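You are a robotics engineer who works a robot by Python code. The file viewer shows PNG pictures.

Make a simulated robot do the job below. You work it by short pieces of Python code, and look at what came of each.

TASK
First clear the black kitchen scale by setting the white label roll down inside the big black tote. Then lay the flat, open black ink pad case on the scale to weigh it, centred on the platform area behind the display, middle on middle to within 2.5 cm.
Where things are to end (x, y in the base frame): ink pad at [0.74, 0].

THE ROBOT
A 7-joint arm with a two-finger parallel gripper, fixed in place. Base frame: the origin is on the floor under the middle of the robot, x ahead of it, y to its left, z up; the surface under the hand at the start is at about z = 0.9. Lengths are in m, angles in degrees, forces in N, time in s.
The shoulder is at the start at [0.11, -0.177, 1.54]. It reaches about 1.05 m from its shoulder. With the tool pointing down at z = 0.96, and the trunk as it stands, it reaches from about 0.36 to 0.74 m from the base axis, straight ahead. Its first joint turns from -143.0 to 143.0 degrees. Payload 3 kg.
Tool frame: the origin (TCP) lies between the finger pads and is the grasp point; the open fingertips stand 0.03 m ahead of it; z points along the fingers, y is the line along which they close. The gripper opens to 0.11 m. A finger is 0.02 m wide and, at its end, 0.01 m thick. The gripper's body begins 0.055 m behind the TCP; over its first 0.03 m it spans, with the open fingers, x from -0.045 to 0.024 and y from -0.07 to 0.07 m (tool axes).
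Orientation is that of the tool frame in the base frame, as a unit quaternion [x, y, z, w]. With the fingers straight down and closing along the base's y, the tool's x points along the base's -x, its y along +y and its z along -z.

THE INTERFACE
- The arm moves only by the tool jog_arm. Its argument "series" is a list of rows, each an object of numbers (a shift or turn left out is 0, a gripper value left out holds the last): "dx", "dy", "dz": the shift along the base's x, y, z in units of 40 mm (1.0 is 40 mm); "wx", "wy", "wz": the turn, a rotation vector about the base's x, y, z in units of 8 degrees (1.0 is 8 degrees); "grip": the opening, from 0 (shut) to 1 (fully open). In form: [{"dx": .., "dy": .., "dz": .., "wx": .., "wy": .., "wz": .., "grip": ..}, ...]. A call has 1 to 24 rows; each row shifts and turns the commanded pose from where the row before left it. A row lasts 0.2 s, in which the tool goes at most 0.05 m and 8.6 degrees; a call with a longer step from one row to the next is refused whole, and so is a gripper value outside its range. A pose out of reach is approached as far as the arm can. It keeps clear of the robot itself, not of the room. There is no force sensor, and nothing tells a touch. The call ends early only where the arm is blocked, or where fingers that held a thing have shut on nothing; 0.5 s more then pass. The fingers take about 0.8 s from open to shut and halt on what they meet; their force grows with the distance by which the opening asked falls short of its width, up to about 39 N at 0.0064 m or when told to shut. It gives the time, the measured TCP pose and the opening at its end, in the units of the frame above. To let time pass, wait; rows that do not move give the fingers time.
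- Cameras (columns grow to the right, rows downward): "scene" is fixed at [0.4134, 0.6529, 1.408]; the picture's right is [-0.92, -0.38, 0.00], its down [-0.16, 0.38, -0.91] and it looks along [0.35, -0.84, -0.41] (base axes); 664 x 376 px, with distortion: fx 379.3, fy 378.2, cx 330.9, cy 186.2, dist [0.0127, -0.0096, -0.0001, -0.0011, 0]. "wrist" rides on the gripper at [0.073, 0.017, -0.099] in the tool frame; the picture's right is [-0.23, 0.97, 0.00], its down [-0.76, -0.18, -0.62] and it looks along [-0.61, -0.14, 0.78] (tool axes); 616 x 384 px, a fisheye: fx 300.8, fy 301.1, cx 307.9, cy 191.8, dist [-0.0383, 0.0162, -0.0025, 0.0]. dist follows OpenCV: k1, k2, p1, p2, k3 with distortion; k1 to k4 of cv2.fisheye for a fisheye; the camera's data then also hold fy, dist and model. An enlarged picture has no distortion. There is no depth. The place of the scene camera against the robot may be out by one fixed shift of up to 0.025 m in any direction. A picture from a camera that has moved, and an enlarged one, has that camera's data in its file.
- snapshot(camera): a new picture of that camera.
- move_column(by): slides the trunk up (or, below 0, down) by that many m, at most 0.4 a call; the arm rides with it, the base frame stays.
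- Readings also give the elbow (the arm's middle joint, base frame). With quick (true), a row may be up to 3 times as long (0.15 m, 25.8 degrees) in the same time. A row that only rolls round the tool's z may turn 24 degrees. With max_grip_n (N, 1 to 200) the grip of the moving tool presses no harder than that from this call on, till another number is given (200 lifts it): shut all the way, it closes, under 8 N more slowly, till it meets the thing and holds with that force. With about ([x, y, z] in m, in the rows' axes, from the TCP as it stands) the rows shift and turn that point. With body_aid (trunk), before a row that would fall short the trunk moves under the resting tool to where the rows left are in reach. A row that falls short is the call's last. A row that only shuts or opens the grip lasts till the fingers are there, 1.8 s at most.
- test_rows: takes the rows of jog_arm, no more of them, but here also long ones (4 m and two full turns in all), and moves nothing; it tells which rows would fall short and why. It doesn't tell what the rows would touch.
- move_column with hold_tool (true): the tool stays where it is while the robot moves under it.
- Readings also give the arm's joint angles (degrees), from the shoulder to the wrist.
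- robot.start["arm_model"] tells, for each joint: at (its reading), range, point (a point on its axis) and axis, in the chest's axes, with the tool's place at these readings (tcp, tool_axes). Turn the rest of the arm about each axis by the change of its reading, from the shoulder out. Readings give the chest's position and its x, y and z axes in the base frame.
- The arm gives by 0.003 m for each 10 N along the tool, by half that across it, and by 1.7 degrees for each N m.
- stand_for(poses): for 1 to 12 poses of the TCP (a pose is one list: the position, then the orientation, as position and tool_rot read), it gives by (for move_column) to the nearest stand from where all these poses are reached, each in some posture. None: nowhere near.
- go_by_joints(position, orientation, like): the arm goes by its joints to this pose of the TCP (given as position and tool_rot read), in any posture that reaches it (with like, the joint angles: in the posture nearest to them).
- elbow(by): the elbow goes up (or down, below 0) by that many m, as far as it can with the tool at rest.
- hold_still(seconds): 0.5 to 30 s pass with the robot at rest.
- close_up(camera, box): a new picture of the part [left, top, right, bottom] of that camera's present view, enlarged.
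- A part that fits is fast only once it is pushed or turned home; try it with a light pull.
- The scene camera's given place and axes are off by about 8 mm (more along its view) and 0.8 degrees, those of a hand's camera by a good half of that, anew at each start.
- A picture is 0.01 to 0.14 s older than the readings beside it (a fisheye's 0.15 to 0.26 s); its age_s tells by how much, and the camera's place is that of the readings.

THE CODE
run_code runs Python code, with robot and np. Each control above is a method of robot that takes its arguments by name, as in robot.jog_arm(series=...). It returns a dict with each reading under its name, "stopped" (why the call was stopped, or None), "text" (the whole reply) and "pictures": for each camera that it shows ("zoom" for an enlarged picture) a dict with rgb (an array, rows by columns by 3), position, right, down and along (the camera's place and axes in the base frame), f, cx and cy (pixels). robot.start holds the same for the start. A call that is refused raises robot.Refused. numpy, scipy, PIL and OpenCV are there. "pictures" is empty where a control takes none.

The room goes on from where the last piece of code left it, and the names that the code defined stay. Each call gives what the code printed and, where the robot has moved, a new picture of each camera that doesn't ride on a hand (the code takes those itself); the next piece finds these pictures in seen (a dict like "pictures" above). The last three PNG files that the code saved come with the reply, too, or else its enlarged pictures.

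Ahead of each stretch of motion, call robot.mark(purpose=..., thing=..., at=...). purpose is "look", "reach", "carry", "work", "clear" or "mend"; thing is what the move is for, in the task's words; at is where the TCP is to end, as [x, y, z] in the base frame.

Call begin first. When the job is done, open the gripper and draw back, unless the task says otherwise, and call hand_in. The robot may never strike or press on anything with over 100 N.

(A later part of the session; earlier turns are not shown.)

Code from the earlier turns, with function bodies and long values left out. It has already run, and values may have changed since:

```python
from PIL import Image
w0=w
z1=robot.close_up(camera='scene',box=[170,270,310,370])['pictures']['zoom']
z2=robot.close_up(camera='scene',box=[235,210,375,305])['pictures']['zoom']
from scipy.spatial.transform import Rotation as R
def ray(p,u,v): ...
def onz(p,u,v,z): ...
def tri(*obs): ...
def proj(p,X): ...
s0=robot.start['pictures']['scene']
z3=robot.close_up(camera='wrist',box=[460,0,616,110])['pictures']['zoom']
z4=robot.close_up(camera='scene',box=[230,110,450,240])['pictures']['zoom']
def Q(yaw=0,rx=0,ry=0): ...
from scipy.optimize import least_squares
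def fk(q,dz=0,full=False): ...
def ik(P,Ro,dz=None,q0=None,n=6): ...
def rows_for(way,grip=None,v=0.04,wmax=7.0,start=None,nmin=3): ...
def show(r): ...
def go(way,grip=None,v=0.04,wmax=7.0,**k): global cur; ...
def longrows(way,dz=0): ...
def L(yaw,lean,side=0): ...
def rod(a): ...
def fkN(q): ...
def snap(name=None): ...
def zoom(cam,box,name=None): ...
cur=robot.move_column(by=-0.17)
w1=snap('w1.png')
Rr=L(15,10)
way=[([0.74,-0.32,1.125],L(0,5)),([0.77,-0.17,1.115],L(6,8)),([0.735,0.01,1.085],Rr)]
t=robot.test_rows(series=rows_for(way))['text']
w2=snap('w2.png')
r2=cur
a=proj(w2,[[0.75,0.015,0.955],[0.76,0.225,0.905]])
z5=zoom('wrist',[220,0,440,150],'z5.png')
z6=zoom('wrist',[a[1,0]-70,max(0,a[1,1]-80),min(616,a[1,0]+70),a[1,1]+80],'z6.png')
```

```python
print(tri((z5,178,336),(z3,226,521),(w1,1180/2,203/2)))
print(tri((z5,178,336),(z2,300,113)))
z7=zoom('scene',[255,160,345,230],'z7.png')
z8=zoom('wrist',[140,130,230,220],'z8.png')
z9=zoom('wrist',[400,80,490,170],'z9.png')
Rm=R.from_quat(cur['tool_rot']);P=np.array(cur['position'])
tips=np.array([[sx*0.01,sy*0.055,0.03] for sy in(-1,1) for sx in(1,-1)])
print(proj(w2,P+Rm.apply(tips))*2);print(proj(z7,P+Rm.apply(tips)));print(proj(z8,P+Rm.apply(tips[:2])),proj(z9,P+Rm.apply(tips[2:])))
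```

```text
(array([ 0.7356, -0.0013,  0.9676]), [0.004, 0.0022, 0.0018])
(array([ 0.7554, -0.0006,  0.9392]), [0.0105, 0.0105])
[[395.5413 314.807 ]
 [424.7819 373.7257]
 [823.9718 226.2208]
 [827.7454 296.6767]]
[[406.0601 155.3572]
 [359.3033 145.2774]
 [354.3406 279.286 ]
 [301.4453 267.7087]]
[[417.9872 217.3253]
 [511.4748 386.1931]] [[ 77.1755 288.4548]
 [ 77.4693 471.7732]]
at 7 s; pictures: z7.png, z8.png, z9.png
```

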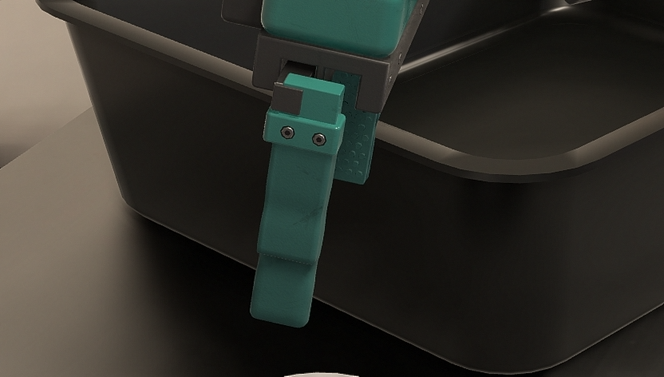

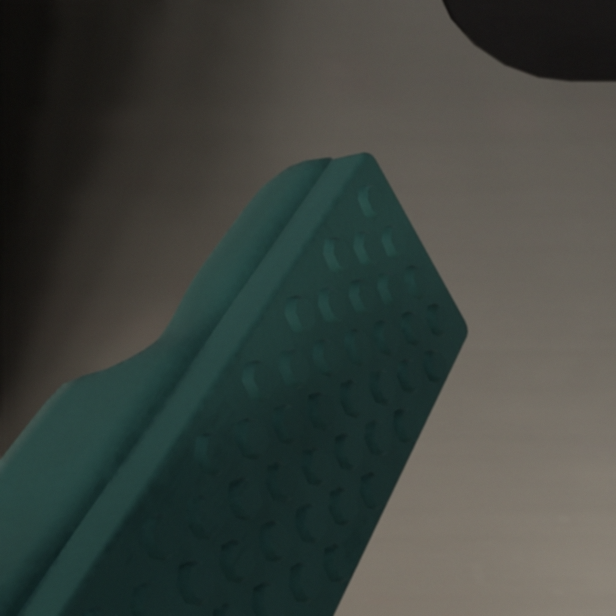

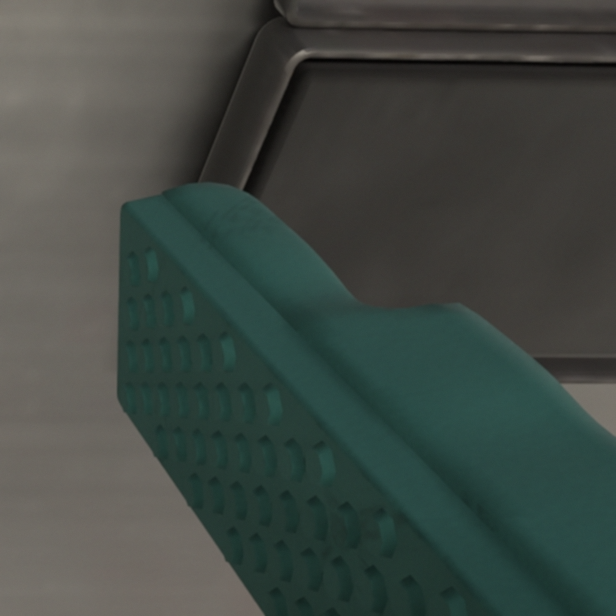

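```python
def cor(p,x):
    isS=np.linalg.norm(np.array(p['position'])-s0['position'])<1e-6
    e=x[:6] if isS else x[6:12]
    A=np.array([p['right'],p['down'],p['along']]).T
    q=dict(p);q['position']=np.array(p['position'])+A@e[:3]
    B=A@rod(e[3:6]);q['right'],q['down'],q['along']=B.T
    return q
def camray(p,u,v):
    o,d=ray(p,u,v);return np.linalg.solve(np.array([p['right'],p['down'],p['along']]).T,d)
OBS={
'roll':[(z5,178,333),(z3,226,521),(w1,589.7,101.3),(z2,300,113)],
'T':[(z2,505,165),(z3,173,416),(w1,549.5,14.5)],
'd1':[(z2,510,197),(z3,199,393),(w1,560.5,6.5)],
'd2':[(z2,471,187),(z3,193,425),(w1,560.2,25)],
'd3':[(z2,474,258),(z3,267,375)],
'd4':[(z2,431,248),(z3,256,408),(w1,587.5,28)],
'logo':[(z2,191,153),(z3,181,575),(z5,187,458)],
'a':[(z1,130,212),(z3,403,535),(z6,215,515)],
'b':[(z1,270,72),(z3,305,556)],
'c':[(z1,383,107),(z3,335,493),(z6,77,385)],
'd':[(z1,258,254),(z3,440,472),(z6,303,389)],
'f':[(z1,396,320),(z3,484,387),(z6,429,184)],
'g':[(z1,508,155),(z3,361,416),(z6,153,176)],
}
TIP=[(z8,r2,(1,-1,0),371,149),(z8,r2,(-1,-1,0),470,331),(z9,r2,(1,1,0),121,203),(z9,r2,(-1,1,0),117,400),
     (z7,r2,(1,-1,0),366,185),(z7,r2,(1,1,1),307,329),(z7,r2,(-1,1,1),249,317)]
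def BA(verbose=True):
    names=list(OBS);X0=np.array([tri(*OBS[n])[0] for n in names])
    cr={n:[camray(*o) for o in OBS[n]] for n in names};ct=[camray(t[0],t[3],t[4]) for t in TIP]
    def ang(p,c,X):
        v=np.linalg.solve(np.array([p['right'],p['down'],p['along']]).T,X-p['position']);return v/np.linalg.norm(v)-c/np.linalg.norm(c)
    sig=np.r_[[.014,.014,.018],[.011]*3,[.004,.004,.007],[.007]*3,.0007,.0005,.002]
    def f(x):
        res=[x[:15]/sig];X=x[15:].reshape(-1,3)
        for n,Xi in zip(names,X):
            for o,c in zip(OBS[n],cr[n]):
                isS=np.linalg.norm(np.array(o[0]['position'])-s0['position'])<1e-6
                res.append(ang(cor(o[0],x),c,Xi)/(0.001 if isS else 0.004))
        for t,c in zip(TIP,ct):
            sx,sy,out=t[2];Xt=np.array(t[1]['position'])+R.from_quat(t[1]['tool_rot']).apply([sx*(.01+x[12]),sy*(t[1]['finger_gap']/2+x[13]+out*.008),.03+x[14]])
            res.append(ang(cor(t[0],x),c,Xt)/0.0025)
        return np.concatenate(res)
    r=least_squares(f,np.r_[np.zeros(15),X0.ravel()],x_scale=0.01,loss='soft_l1')
    sd=np.sqrt(np.diag(np.linalg.inv(r.jac.T@r.jac)))
    print('cost',r.cost,'max res',abs(r.fun).max());print(r.x[:15]);print(sd[:15])
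    PT=dict(zip(names,r.x[15:].reshape(-1,3)))
    if verbose:
        for i,n in enumerate(names):print(n,PT[n],sd[15+3*i:18+3*i])
    return r.x[:15],PT
cal,PT=BA()
for a,b in['ab','cd','fg','ad','bc','af']:print(a,b,np.linalg.norm(PT[a]-PT[b]))
zt=PT['roll'][2];c5=cor(z5,cal)
print([onz(c5,u,v,zt) for u,v in[(46,320),(308,325),(173,191),(180,453)]])
```

```text
cost 9.745819843078763 max res 2.0325585393951155
[ 0.0062 -0.0131  0.0126 -0.0016  0.012  -0.0072 -0.0009  0.0043  0.0109
  0.      0.0074 -0.0024 -0.0003  0.0001  0.0009]
[0.0064 0.007  0.0068 0.0085 0.0075 0.0071 0.0006 0.0016 0.0021 0.0043
 0.0035 0.0023 0.0003 0.0005 0.0022]
roll [ 0.7442 -0.0007  0.9621] [0.0014 0.0009 0.0028]
T [ 0.6418 -0.0563  0.9201] [0.0015 0.0017 0.003 ]
d1 [ 0.6299 -0.0319  0.917 ] [0.0015 0.0018 0.003 ]
d2 [ 0.6539 -0.0322  0.9172] [0.0015 0.0017 0.003 ]
d3 [0.6293 0.028  0.9178] [0.0016 0.0023 0.0033]
d4 [0.6536 0.0287 0.9177] [0.0014 0.0018 0.003 ]
logo [0.8164 0.0003 0.9176] [0.002  0.0012 0.0033]
a [0.8286 0.2621 0.9154] [0.0021 0.0022 0.0034]
b [0.8293 0.1554 0.9148] [0.0025 0.0025 0.0036]
c [0.7603 0.1551 0.9143] [0.0015 0.0014 0.0031]
d [0.7595 0.2596 0.9148] [0.0017 0.002  0.0033]
f [0.6878 0.2605 0.9058] [0.0015 0.002  0.0034]
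g [0.6891 0.1541 0.9069] [0.0013 0.0014 0.0032]
a b 0.1067480863764804
c d 0.10451767851761652
f g 0.10642222584982092
a d 0.06916283836908073
b c 0.06905666575905735
a f 0.1411099489487761
[array([ 0.739 , -0.0395,  0.9621]), array([0.7389, 0.0387, 0.9621]), array([ 0.7049, -0.0008,  0.9621]), array([ 0.7841, -0.0011,  0.9621])]
at 7 s; pictures: none, as the robot has not moved
```

```python
c0,c1,c2,c4,c7=[cor(p,cal) for p in(w0,w1,w2,z4,z7)]
import itertools
for z in(1.01,1.02,1.03,1.04):
    print(z,'scene',[onz(c4,*uv,z)[:2].round(3) for uv in[(70,150),(280,232),(312,238),(345,235),(570,122),(588,111),(560,99),(345,51),(62,135)]])
    print('   w2',[onz(c2,u/2,v/2,z)[:2].round(3) for u,v in[(40,93),(100,105),(150,150),(178,200),(228,480)]])
    print('   w0',[onz(c0,u/2,v/2,z)[:2].round(3) for u,v in[(720,2),(930,60),(960,110),(955,200),(862,430),(640,472),(400,447),(295,330),(270,60)]])
print([onz(c4,*uv,0.9).round(3) for uv in [(310,346),(105,255),(538,228),(340,152)]])
```

```text
1.01 scene [array([ 1.03 , -0.258]), array([ 0.753, -0.161]), array([ 0.723, -0.16 ]), array([ 0.699, -0.177]), array([ 0.569, -0.556]), array([ 0.556, -0.604]), array([ 0.594, -0.635]), array([ 0.899, -0.726]), array([ 1.062, -0.293])]
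   w2 [array([ 0.676, -0.18 ]), array([ 0.688, -0.151]), array([ 0.709, -0.135]), array([ 0.73 , -0.131]), array([ 0.901, -0.192])]
   w0 [array([ 0.63 , -0.287]), array([ 0.68 , -0.147]), array([ 0.718, -0.124]), array([ 0.789, -0.127]), array([ 1.009, -0.202]), array([ 1.011, -0.415]), array([ 0.933, -0.628]), array([ 0.787, -0.665]), array([ 0.577, -0.582])]
1.02 scene [array([ 1.014, -0.236]), array([ 0.744, -0.141]), array([ 0.715, -0.141]), array([ 0.692, -0.157]), array([ 0.565, -0.527]), array([ 0.552, -0.573]), array([ 0.589, -0.604]), array([ 0.887, -0.692]), array([ 1.046, -0.27 ])]
   w2 [array([ 0.674, -0.168]), array([ 0.686, -0.141]), array([ 0.706, -0.126]), array([ 0.725, -0.122]), array([ 0.884, -0.179])]
   w0 [array([ 0.629, -0.289]), array([ 0.678, -0.152]), array([ 0.715, -0.13 ]), array([ 0.784, -0.133]), array([ 0.998, -0.206]), array([ 1.   , -0.413]), array([ 0.924, -0.62 ]), array([ 0.782, -0.656]), array([ 0.578, -0.576])]
1.03 scene [array([ 0.999, -0.214]), array([ 0.736, -0.121]), array([ 0.707, -0.121]), array([ 0.685, -0.137]), array([ 0.561, -0.498]), array([ 0.549, -0.542]), array([ 0.585, -0.572]), array([ 0.875, -0.659]), array([ 1.03 , -0.247])]
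   w2 [array([ 0.673, -0.156]), array([ 0.684, -0.131]), array([ 0.702, -0.117]), array([ 0.72 , -0.113]), array([ 0.868, -0.166])]
   w0 [array([ 0.629, -0.291]), array([ 0.676, -0.158]), array([ 0.712, -0.136]), array([ 0.78 , -0.139]), array([ 0.988, -0.21 ]), array([ 0.99 , -0.411]), array([ 0.916, -0.613]), array([ 0.778, -0.648]), array([ 0.578, -0.569])]
1.04 scene [array([ 0.984, -0.192]), array([ 0.728, -0.102]), array([ 0.7  , -0.101]), array([ 0.677, -0.117]), array([ 0.557, -0.468]), array([ 0.545, -0.512]), array([ 0.58 , -0.541]), array([ 0.863, -0.625]), array([ 1.014, -0.224])]
   w2 [array([ 0.671, -0.144]), array([ 0.681, -0.121]), array([ 0.698, -0.108]), array([ 0.715, -0.104]), array([ 0.852, -0.153])]
   w0 [array([ 0.628, -0.292]), array([ 0.675, -0.163]), array([ 0.709, -0.141]), array([ 0.775, -0.145]), array([ 0.977, -0.214]), array([ 0.979, -0.41 ]), array([ 0.907, -0.606]), array([ 0.773, -0.64 ]), array([ 0.579, -0.563])]
[array([ 0.724, -0.164,  0.9  ]), array([ 0.992, -0.251,  0.9  ]), array([ 0.583, -0.501,  0.9  ]), array([ 0.87 , -0.636,  0.9  ])]
at 7 s; pictures: none, as the robot has not moved
```

```python
G=[0.7425,-0.0012,0.958]
robot.mark(purpose='reach',thing='white label roll',at=G)
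go([([0.738,-0.001,1.02],Rr),(G,Rr)],v=0.03)
w3=snap('w3.png');r3=cur
```

```text
{'stopped': None, 'clock': 9.1, 'position': [0.7433, -0.0024, 0.9597], 'tool_rot': [-0.132, 0.987, 0.012, 0.088], 'finger_gap': 0.11, 'joint angles': [36.1, 31.8, -34.7, 0.4, 1.8, -28.0, 18.5], 'elbow': [0.517, -0.1288, 1.2216], 'trunk travel left (down, up)': [-0.677, 0.213]}
at 9 s; pictures: scene, w3.png
```

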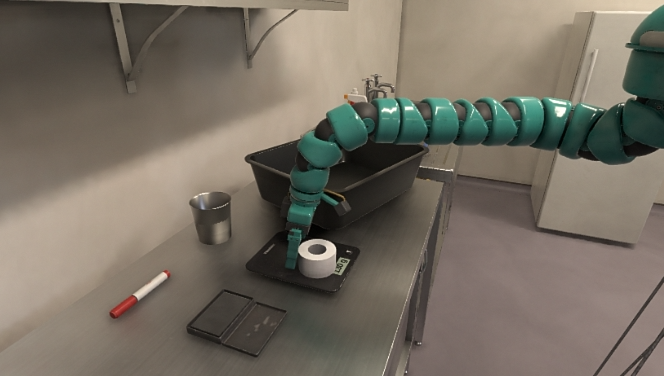

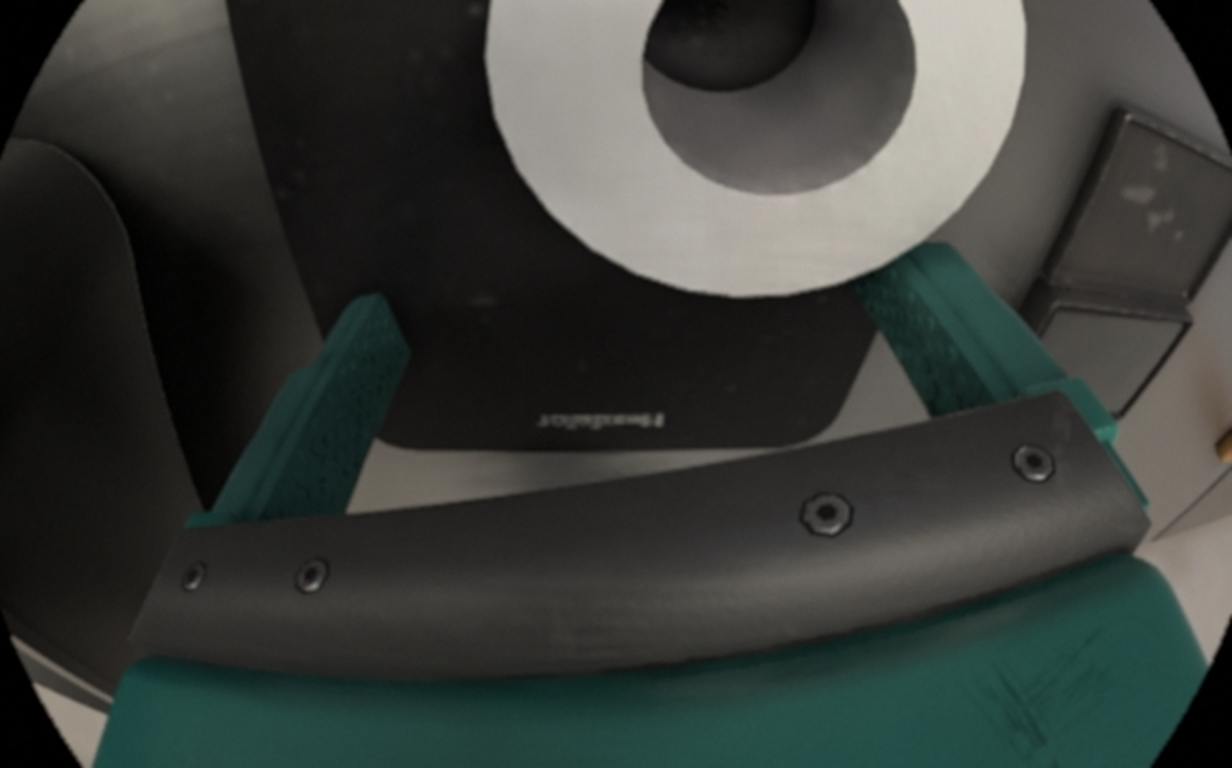

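```python
w3b=snap('w3b.png')
za=zoom('scene',[235,210,375,305],'za.png')
def circ(P):
    P=np.array(P)[:,:2];s=np.linalg.lstsq(np.c_[2*P,np.ones(len(P))],(P**2).sum(1),rcond=None)[0];return s[:2],np.sqrt(s[2]+s[:2]@s[:2])
c3=cor(w3,cal)
for z in(0.958,0.962,0.966):
    print(z,circ([onz(c3,u/2,v/2,z) for u,v in[(486,50),(515,165),(590,247),(690,290),(780,296),(870,272),(960,212),(1010,128),(1026,40)]]))
print(onz(c3,602/2,420/2,0.9176))
```

```text
0.958 (array([0.689 , 0.0211]), np.float64(0.041352018984147004))
0.962 (array([0.6877, 0.0196]), np.float64(0.03926323097564254))
0.966 (array([0.6864, 0.0182]), np.float64(0.03717444296716305))
[ 0.8166 -0.      0.9176]
at 9 s; pictures: w3b.png, za.png
```

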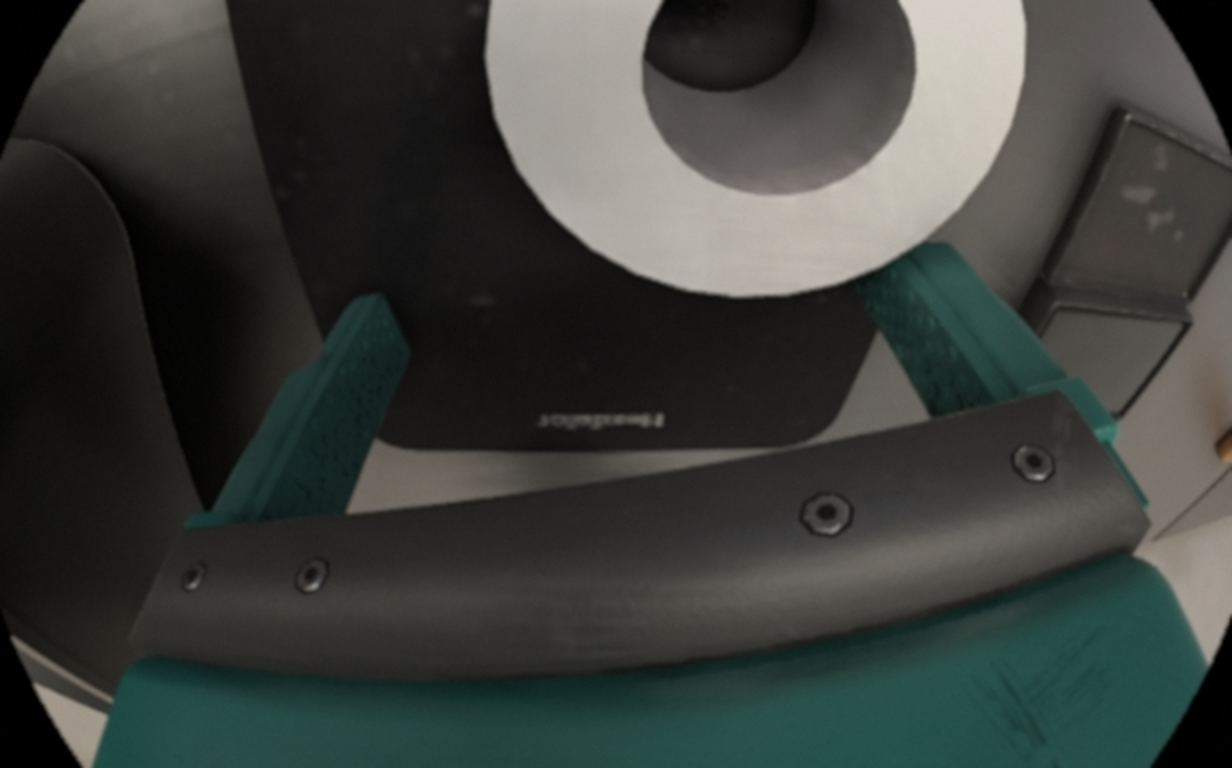

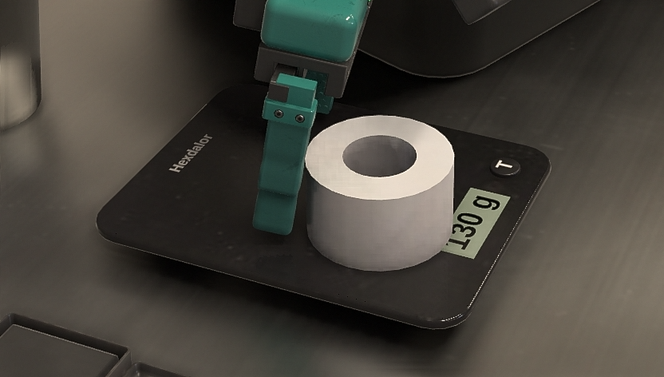

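```python
e1=np.array([np.cos(np.radians(15)),np.sin(np.radians(15)),0]);e2=np.array([-e1[1],e1[0],0])
P=np.array(cur['position']);G=[0.6858,0.0191,0.958]
way=[(P-0.002*e1+0.02*e2,Rr),(P-0.02*e1+0.034*e2,Rr),(G,Rr)]
Rt=L(-18,10)
later=[([0.70,0.01,1.04],Rr),([0.755,-0.08,1.10],L(8,10)),([0.78,-0.27,1.10],L(-8,10)),([0.775,-0.40,1.04],Rt),([0.775,-0.40,0.943],Rt)]
t=robot.test_rows(series=longrows(way+later))['text'];print(t)
if t.startswith('every'):
    robot.mark(purpose='reach',thing='white label roll',at=G)
    go(way,v=0.018)
    w4=snap('w4.png');r4=cur
```

```text
would fall short: row 4, 5, 6, 7 (row 4: joint 3, 6 at its end (1 is at the shoulder); short by 0.068 m and 0.0 degrees; another posture of the arm reaches the last pose; with body_aid the robot looks for a place from which the rows are in reach)
at 9 s; pictures: scene
```

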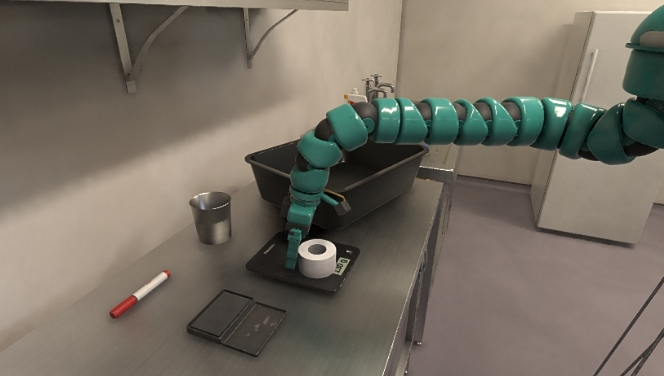

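```python
for lean in(0,3,6,10):
  for lift in([0.695,0.02,1.0],[0.72,0.025,1.0]):
    Rg=L(15,lean);Rt=L(-18,lean);G=[0.6877-0.012*np.radians(lean),0.0195,0.958]
    way=[(P-0.002*e1+0.02*e2,L(15,(lean+20)/3)),(P-0.02*e1+0.034*e2,L(15,(2*lean+10)/3)),(G,Rg)]
    later=[(lift,Rg),([0.73,-0.03,1.09],L(10,lean)),([0.755,-0.15,1.095],L(3,lean)),([0.76,-0.29,1.09],L(-8,lean)),([0.76,-0.39,1.04],Rt),([0.76,-0.39,0.943],Rt),([0.76,-0.39,1.04],Rt)]
    print(lean,lift,robot.test_rows(series=longrows(way+later))['text'])
```

```text
0 [0.695, 0.02, 1.0] every row is in reach
0 [0.72, 0.025, 1.0] every row is in reach
3 [0.695, 0.02, 1.0] every row is in reach
3 [0.72, 0.025, 1.0] every row is in reach
6 [0.695, 0.02, 1.0] every row is in reach
6 [0.72, 0.025, 1.0] every row is in reach
10 [0.695, 0.02, 1.0] would fall short: row 4, 5, 6, 7, 8 (row 4: joint 3, 6 at its end (1 is at the shoulder); short by 0.023 m and 0.0 degrees; another posture of the arm reaches the last pose; with body_aid the robot looks for a place from which the rows are in reach)
10 [0.72, 0.025, 1.0] every row is in reach
at 9 s; pictures: scene
```

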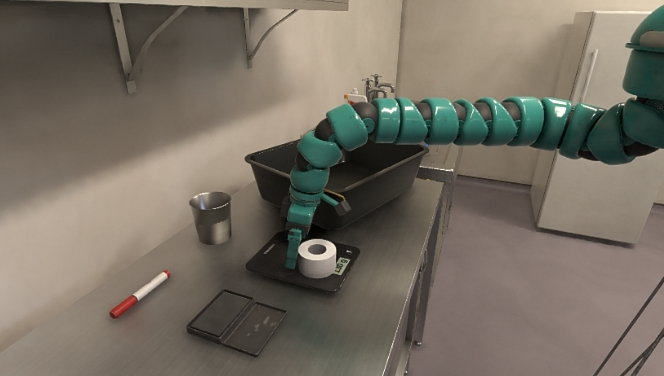

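```python
lean=4;Rg=L(15,lean);Rt=L(-18,lean);G=[0.6869,0.0195,0.957]
way=[(P-0.002*e1+0.02*e2,L(15,8.5)),(P-0.02*e1+0.034*e2,L(15,6.5)),(G,Rg)]
robot.mark(purpose='reach',thing='white label roll',at=G)
go(way,v=0.018)
w4=snap('w4.png');r4=cur
```

```text
{'stopped': None, 'clock': 11.7, 'position': [0.6879, 0.0232, 0.9578], 'tool_rot': [-0.128, 0.991, 0.001, 0.036], 'finger_gap': 0.11, 'joint angles': [27.3, 20.1, -35.9, 11.5, -34.6, -39.1, 7.8], 'elbow': [0.4722, -0.0595, 1.1454], 'trunk travel left (down, up)': [-0.677, 0.213]}
at 12 s; pictures: scene, w4.png
```

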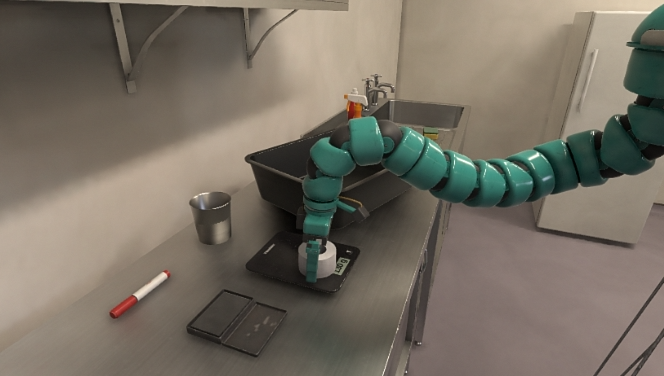

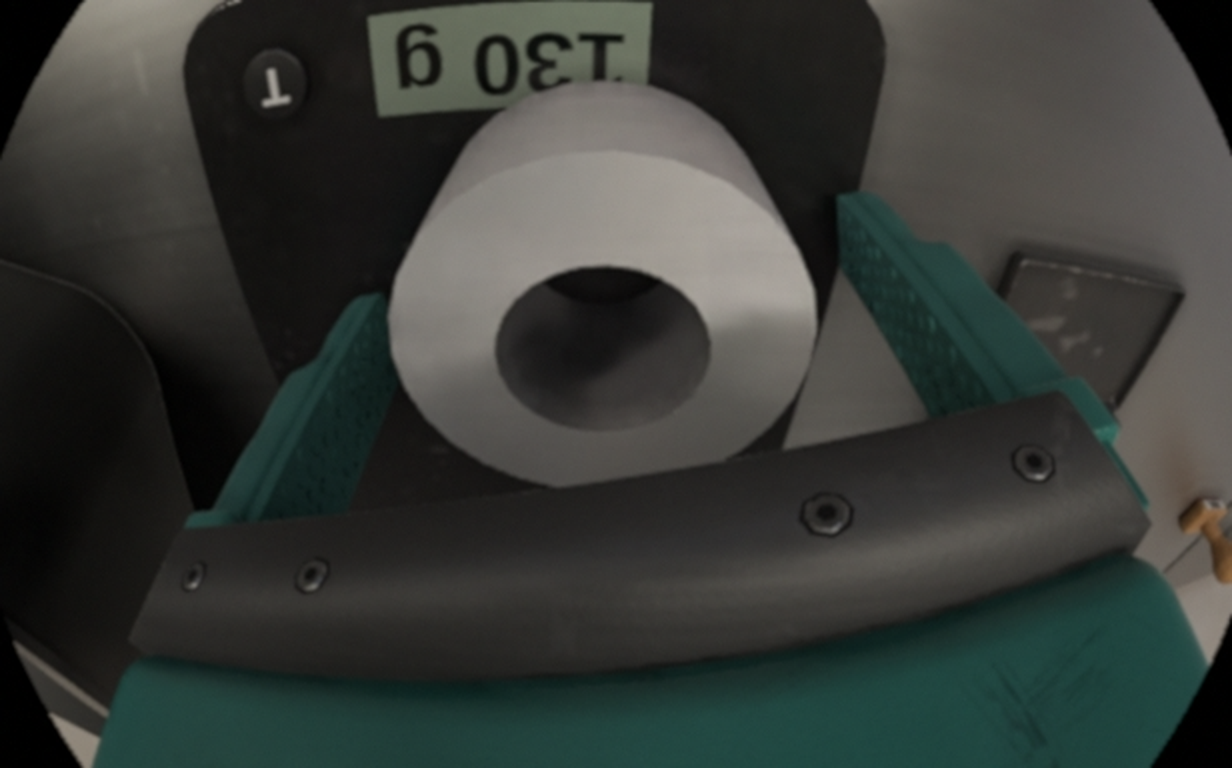

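```python
cur=robot.jog_arm(series=[{'grip':0.0}],max_grip_n=20);show(cur);rgrip=cur
way=[([0.705,0.024,1.0],Rg),([0.735,-0.02,1.085],L(11,lean)),([0.755,-0.15,1.10],L(3,lean)),([0.76,-0.29,1.09],L(-9,lean)),([0.762,-0.39,1.03],Rt)]
t=robot.test_rows(series=rows_for(way))['text'];print(t)
if t.startswith('every') and 0.07<cur['finger_gap']<0.085:
    robot.mark(purpose='carry',thing='white label roll',at=[0.762,-0.39,0.943])
    go(way)
    w5=snap('w5.png');r5=cur
    zb=zoom('scene',[230,110,450,240],'zb.png')
```

```text
{'stopped': None, 'clock': 13.9, 'position': [0.6877, 0.0228, 0.9576], 'tool_rot': [-0.128, 0.991, 0.003, 0.034], 'finger_gap': 0.0761, 'joint angles': [27.1, 20.2, -35.8, 11.6, -34.1, -39.2, 7.7], 'elbow': [0.4719, -0.0615, 1.1432], 'trunk travel left (down, up)': [-0.677, 0.213]}
every row is in reach
{'stopped': None, 'clock': 18.0, 'position': [0.7606, -0.389, 1.0243], 'tool_rot': [0.153, 0.988, -0.008, 0.034], 'finger_gap': 0.0759, 'joint angles': [50.0, 33.0, -21.6, 1.8, 5.0, -33.2, 11.8], 'elbow': [0.5254, -0.3578, 1.2644], 'trunk travel left (down, up)': [-0.677, 0.213]}
at 18 s; pictures: scene, w5.png, zb.png
```

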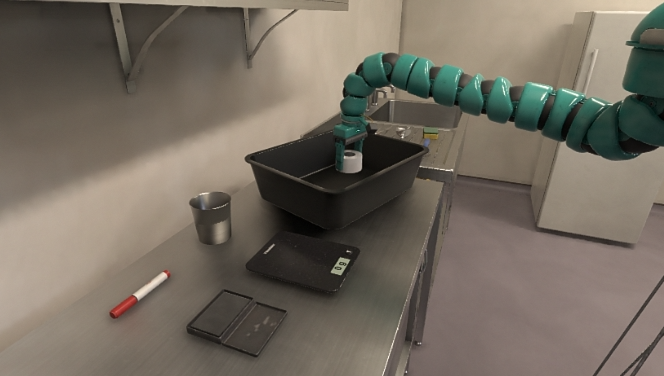

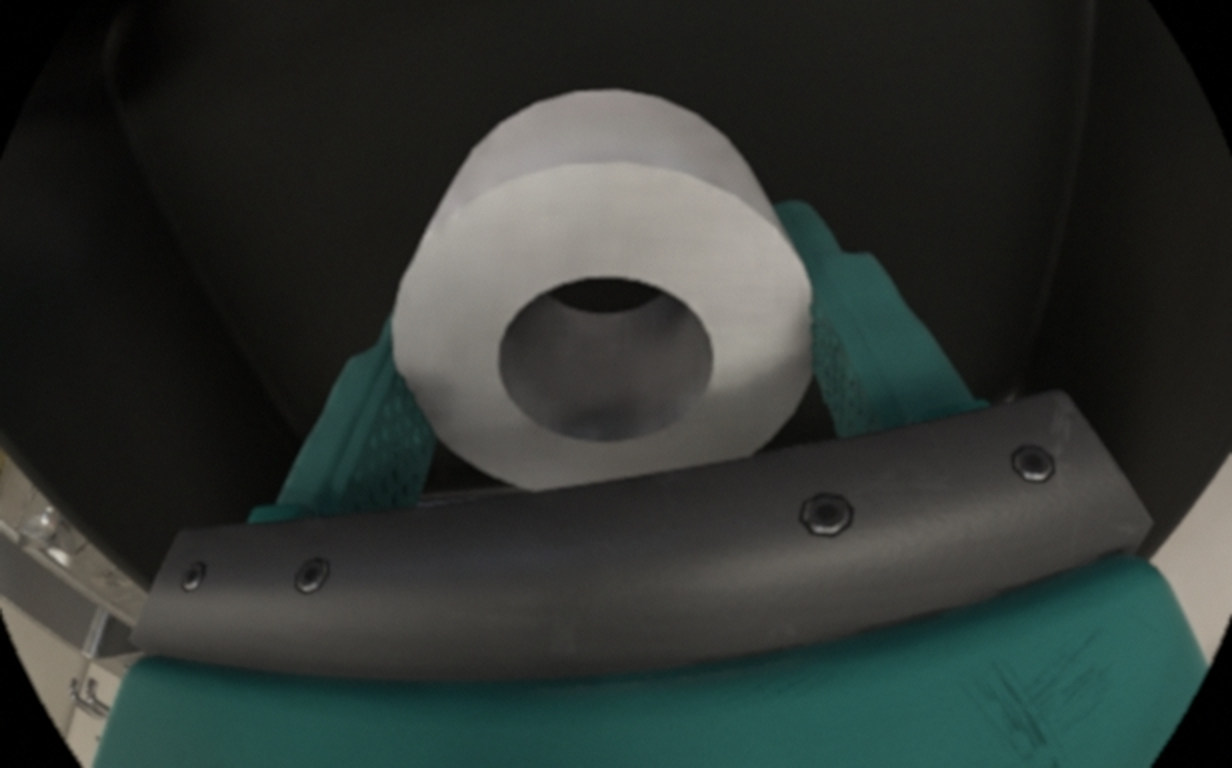

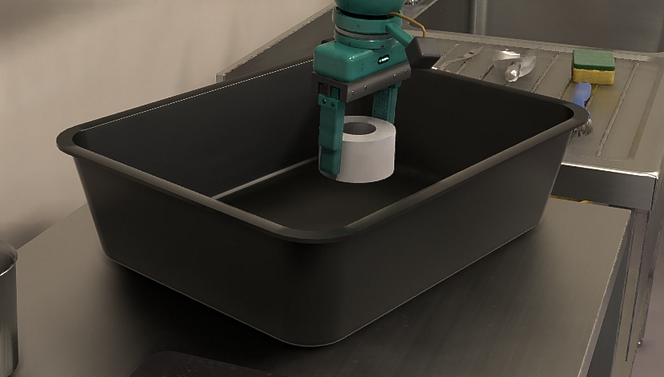

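```python
go([([0.761,-0.389,0.9425],Rt)],v=0.018)
w6=snap('w6.png');r6=cur
zb=zoom('scene',[300,130,410,205],'zb.png')
print(np.abs(w6['rgb'].astype(int)-w5['rgb'])[40:250,190:410].mean())
```

```text
{'stopped': None, 'clock': 20.6, 'position': [0.7635, -0.3916, 0.9458], 'tool_rot': [0.158, 0.987, -0.005, 0.036], 'finger_gap': 0.0762, 'joint angles': [48.3, 31.5, -20.6, -0.3, 2.0, -29.2, 11.1], 'elbow': [0.5299, -0.3558, 1.2261], 'trunk travel left (down, up)': [-0.677, 0.213]}
6.236897546897547
at 21 s; pictures: scene, w6.png, zb.png
```

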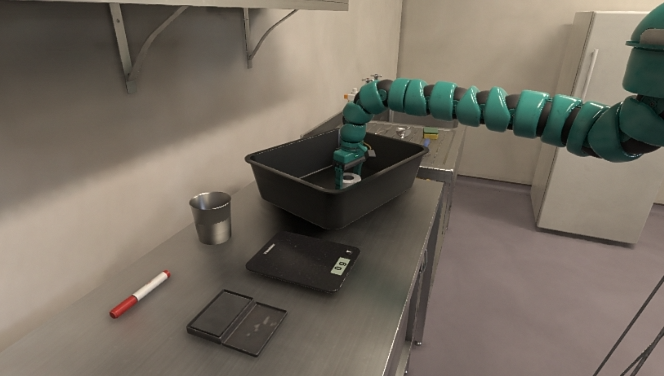

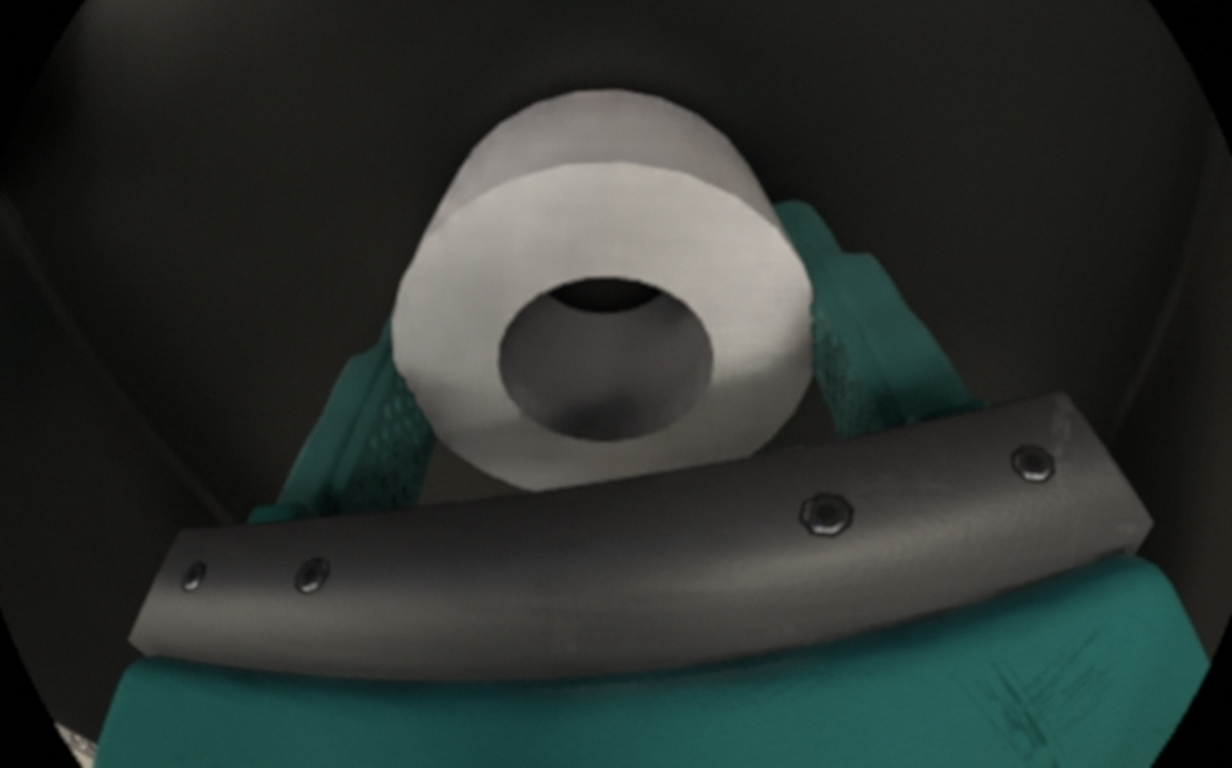

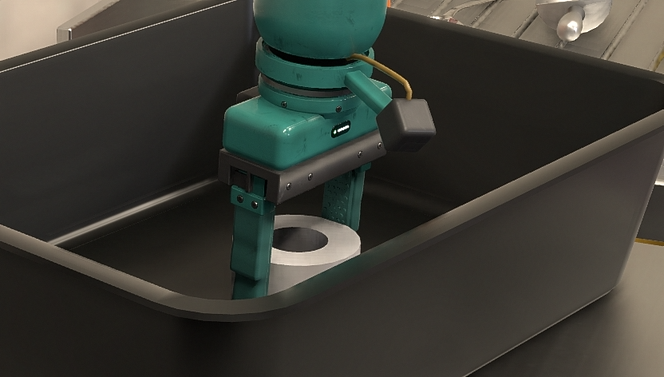

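```python
zc=zoom('scene',[183,286,293,360])
print(zc['f'],zc['rgb'].shape)
im=Image.fromarray((255*np.clip((zc['rgb']/255.)*2.0,0,1)).astype(np.uint8)).resize((1328,754),Image.LANCZOS);im.save('zc.png')
```

```text
1927.8 (377, 664, 3)
at 21 s; pictures: zc.png
```

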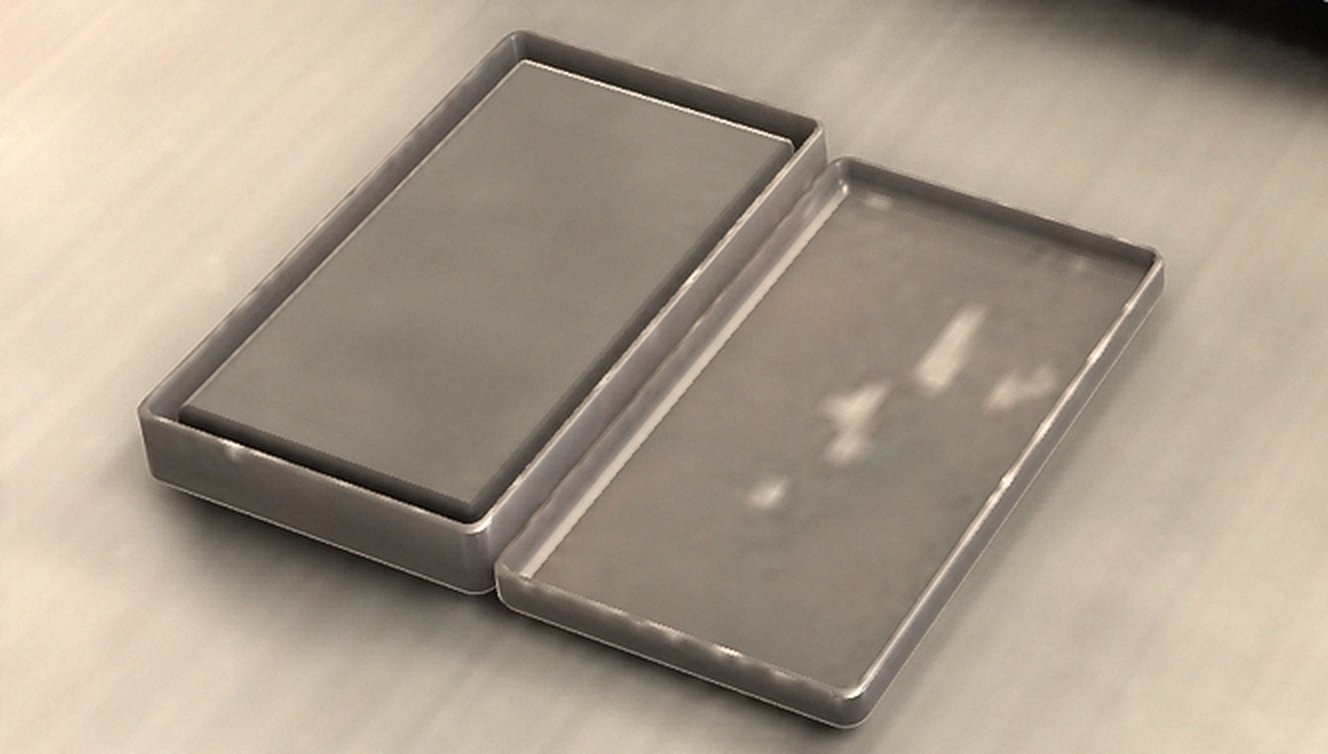

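```python
cc=cor(zc,cal);h=lambda u,v,z:onz(cc,(u-.5)/2,(v-.5)/2,z)
print('base -y top',h(560,38,.915),h(800,112,.915))
print('base +y top',h(170,424,.915),h(450,522,.915))
print('base +y bottom',h(180,490,.9),h(450,588,.9))
print('base +x top',h(480,62,.915),h(170,374,.915))
print('base -x top',h(520,487,.915),h(800,157,.915))
print('lid -y top',h(880,163,.907),h(1130,240,.907))
print('lid +y top',h(530,584,.907),h(820,691,.907))
print('lid +y bottom',h(530,617,.9),h(820,721,.9))
print('lid -x top',h(890,654,.907),h(1140,294,.907))
c6=cor(z6,cal)
print('wrist lid -y',onz(c6,136,205,.907),onz(c6,76,350,.907),'+y',onz(c6,412,210,.907),onz(c6,315,350,.907))
for lean in(30,35,40,45):
  for x in (0.76,0.775):
    print(lean,x,[ik([x,0.208,0.93],L(0,lean),dz,q0=[0,30,-20,5,-20,-25,35],n=1) for dz in(-0.17,-0.24)])
```

```text
base -y top [0.8207 0.1538 0.915 ] [0.7662 0.1539 0.915 ]
base +y top [0.8222 0.2623 0.915 ] [0.7648 0.2618 0.915 ]
base +y bottom [0.8226 0.2625 0.9   ] [0.7664 0.2623 0.9   ]
base +x top [0.8307 0.1655 0.915 ] [0.8301 0.2531 0.915 ]
base -x top [0.7587 0.2511 0.915 ] [0.7594 0.1645 0.915 ]
lid -y top [0.75   0.1525 0.907 ] [0.6966 0.1525 0.907 ]
lid +y top [0.7499 0.2617 0.907 ] [0.6939 0.2619 0.907 ]
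lid +y bottom [0.7504 0.2623 0.9   ] [0.6945 0.2619 0.9   ]
lid -x top [0.6874 0.2513 0.907 ] [0.6883 0.164  0.907 ]
wrist lid -y [0.6973 0.1525 0.907 ] [0.7486 0.1524 0.907 ] +y [0.6956 0.2597 0.907 ] [0.7462 0.2605 0.907 ]
30 0.76 [(np.float64(0.0), array([-19.04,  26.33, -12.03,   3.43, -25.28, -23.92,  45.16,  -0.3 ])), (np.float64(0.0), array([ -7.47,  27.65, -20.79,   5.08, -26.61, -28.06,  45.81,  -0.3 ]))]
30 0.775 [(np.float64(0.0017), array([-25.76,  24.27,  -6.17,   8.3 , -21.19, -27.18,  35.21,  -0.3 ])), (np.float64(0.0), array([-14.06,  25.51, -15.64,   9.62, -27.01, -31.02,  36.05,  -0.3 ]))]
35 0.76 [(np.float64(0.0), array([-10.42,  25.09, -19.8 ,   3.77, -36.38, -23.62,  52.31,  -0.3 ])), (np.float64(0.0033), array([ -7.98,  28.44, -21.38,   2.8 , -30.14, -25.32,  51.72,  -0.3 ]))]
35 0.775 [(np.float64(0.0), array([-15.93,  24.43, -14.92,   6.03, -32.51, -24.65,  44.79,  -0.3 ])), (np.float64(0.0), array([ -7.71,  26.49, -21.19,   6.22, -32.62, -27.46,  45.33,  -0.3 ]))]
40 0.76 [(np.float64(0.0), array([ -5.58,  22.59, -24.71,   5.82, -48.12, -24.21,  53.07,  -0.3 ])), (np.float64(0.0), array([ -0.08,  25.24, -28.8 ,   5.67, -44.16, -26.63,  52.39,  -0.3 ]))]
40 0.775 [(np.float64(0.0), array([-11.66,  23.96, -19.28,   4.94, -41.86, -22.99,  52.17,  -0.3 ])), (np.float64(0.0), array([ -5.68,  27.13, -23.64,   3.7 , -38.02, -24.67,  53.73,  -0.3 ]))]
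45 0.76 [(np.float64(0.0), array([ -6.9 ,  24.23, -24.68,   1.24, -54.89, -20.73,  69.45,  -0.3 ])), (np.float64(0.0), array([-13.93,  30.16, -20.01,  -3.57, -43.92, -18.32,  73.32,  -0.3 ]))]
45 0.775 [(np.float64(0.0), array([ -8.64,  21.67, -22.78,   6.92, -52.19, -23.18,  52.09,  -0.3 ])), (np.float64(0.0), array([ -2.91,  26.23, -26.83,   3.32, -46.87, -23.71,  59.34,  -0.3 ]))]
at 21 s; pictures: none, as the robot has not moved
```

```python
cs=cor(s0,cal);print('front edge',onz(cs,443,183,.9),onz(cs,386,375,.9))
def H(l,side=0,yaw=0): return R.from_euler('z',yaw,degrees=True)*R.from_euler('x',side,degrees=True)*R.from_euler('y',-l,degrees=True)*R.from_euler('z',-90,degrees=True)*R.from_quat([0,1,0,0])
NT=np.array([0,-0.061,0.0305])
def hook(p,l,side=0): 
    Ro=H(l,side);return (np.array(p)-Ro.apply(NT),Ro)
out=[([0.763,-0.385,1.03],Rt),([0.765,-0.28,1.095],L(-32,4)),([0.76,-0.08,1.10],H(8,0,38)),([0.745,0.12,1.07],H(17,0,8))]
for side in(0,4):
 for l0 in (21,25):
  for drag in(0.09,0.10,0.11,0.12):
    way=out+[hook([0.705,0.208,0.945],l0,side),hook([0.703,0.208,0.9035],l0,side),hook([0.694-drag,0.208,0.9035],10,side),([0.7945-drag,0.205,0.947],H(8,side)),([0.7945-drag,0.205,0.9385],H(0,side)),([0.7945-drag,0.19,0.98],H(0,side)),([0.775,0.0,0.98],H(0,side)),([0.775,0,0.956],H(0,side)),([0.765,0,1.05],H(0,side))]
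    print(side,l0,drag,robot.test_rows(series=longrows(way))['text'])
```

```text
front edge [ 0.4938 -0.5899  0.9   ] [0.4846 0.2124 0.9   ]
0 21 0.09 would fall short: row 9 (row 9: the arm can't take that pose from this posture; short by 0.003 m and 3.0 degrees; another posture of the arm reaches the last pose; with body_aid the robot looks for a place from which the rows are in reach)
0 21 0.1 every row is in reach
0 21 0.11 every row is in reach
0 21 0.12 every row is in reach
0 25 0.09 every row is in reach
0 25 0.1 every row is in reach
0 25 0.11 every row is in reach
0 25 0.12 every row is in reach
4 21 0.09 every row is in reach
4 21 0.1 every row is in reach
4 21 0.11 every row is in reach
4 21 0.12 every row is in reach
4 25 0.09 every row is in reach
4 25 0.1 every row is in reach
4 25 0.11 every row is in reach
4 25 0.12 every row is in reach
at 21 s; pictures: scene
```

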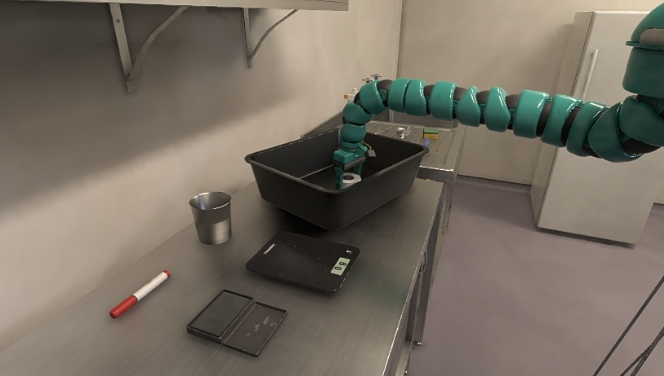

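```python
cur=robot.jog_arm(series=[{'dz':-0.05},{'dz':-0.03}]);show(cur)
robot.mark(purpose='clear',thing='white label roll',at=[0.763,-0.37,1.06])
cur=robot.jog_arm(series=[{'grip':1.0}]+rows_for([([0.762,-0.39,1.0],Rt),([0.763,-0.37,1.06],L(-22,4))]));show(cur)
w7=snap('w7.png')
```

```text
{'stopped': None, 'clock': 21.4, 'position': [0.7626, -0.3912, 0.9436], 'tool_rot': [0.158, 0.987, -0.005, 0.037], 'finger_gap': 0.0762, 'joint angles': [48.6, 31.4, -20.9, -0.4, 2.0, -29.0, 11.2], 'elbow': [0.534, -0.3559, 1.2224], 'trunk travel left (down, up)': [-0.677, 0.213]}
{'stopped': None, 'clock': 23.6, 'position': [0.7643, -0.3694, 1.059], 'tool_rot': [0.19, 0.981, -0.007, 0.035], 'finger_gap': 0.1098, 'joint angles': [47.4, 33.4, -20.8, 2.9, 5.8, -35.1, 17.6], 'elbow': [0.5286, -0.343, 1.2839], 'trunk travel left (down, up)': [-0.677, 0.213]}
at 24 s; pictures: scene, w7.png
```

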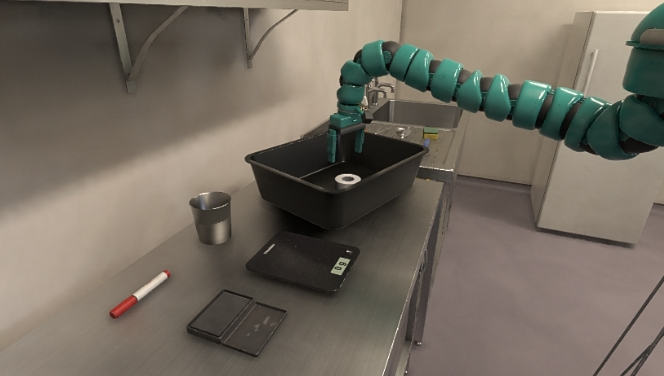

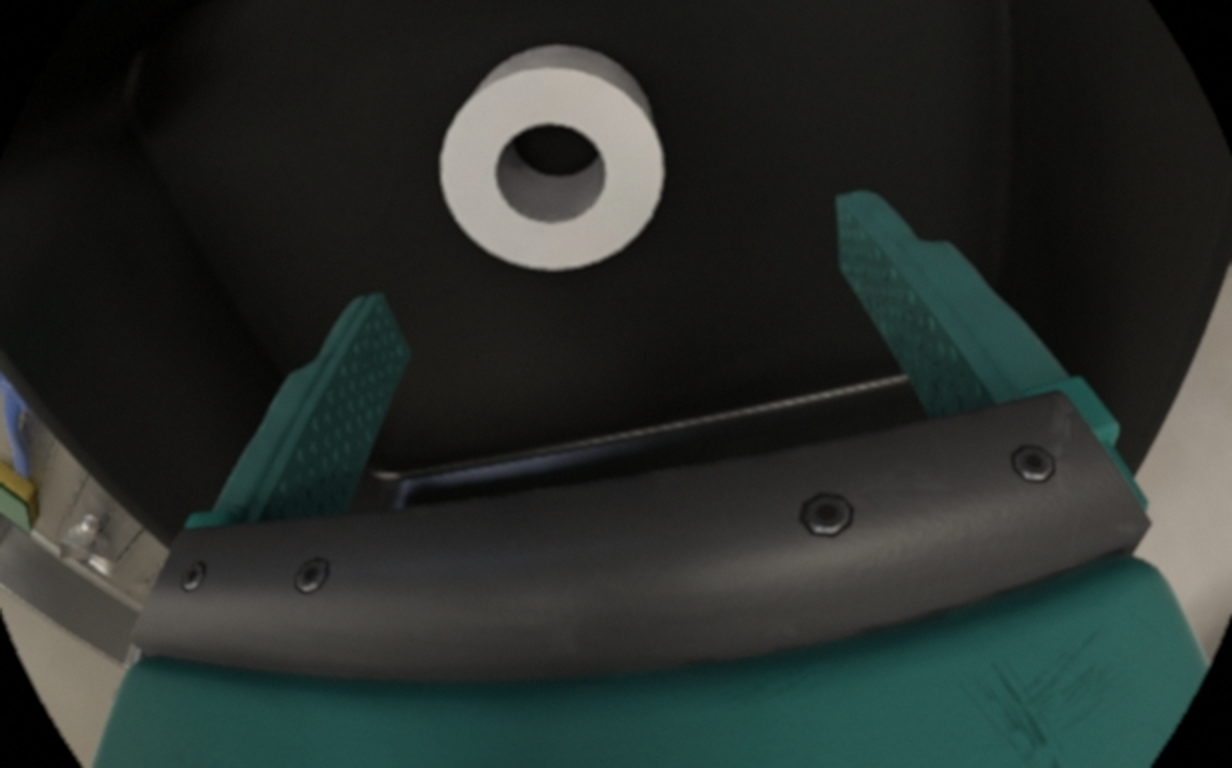

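```python
way=[([0.765,-0.28,1.088],L(-34,4)),([0.76,-0.08,1.09],H(9,0,34)),([0.75,0.13,1.04],H(19,0,7)),hook([0.707,0.2075,0.928],24)]
rows=rows_for(way);print(len(rows),max(np.linalg.norm([r['dx'],r['dy'],r['dz']]) for r in rows))
t=robot.test_rows(series=rows)['text'];print(t)
if t.startswith('every'):
    robot.mark(purpose='reach',thing='ink pad case',at=list(map(float,hook([0.705,0.2075,0.9035],24)[0])))
    go(way);print('want',way[-1][0])
    w8=snap('w8.png');r8=cur
    zd=zoom('scene',[183,286,293,360],'zd.png')
```

```text
21 0.9136826695950822
every row is in reach
{'stopped': None, 'clock': 28.8, 'position': [0.7486, 0.2073, 0.9811], 'tool_rot': [0.693, 0.69, 0.149, 0.147], 'finger_gap': 0.1098, 'joint angles': [-2.7, 31.6, -22.9, -0.2, -14.9, -25.6, 140.5], 'elbow': [0.4989, 0.0537, 1.2244], 'trunk travel left (down, up)': [-0.677, 0.213]}
want [0.7503 0.2075 0.9807]
at 29 s; pictures: scene, w8.png, zd.png
```

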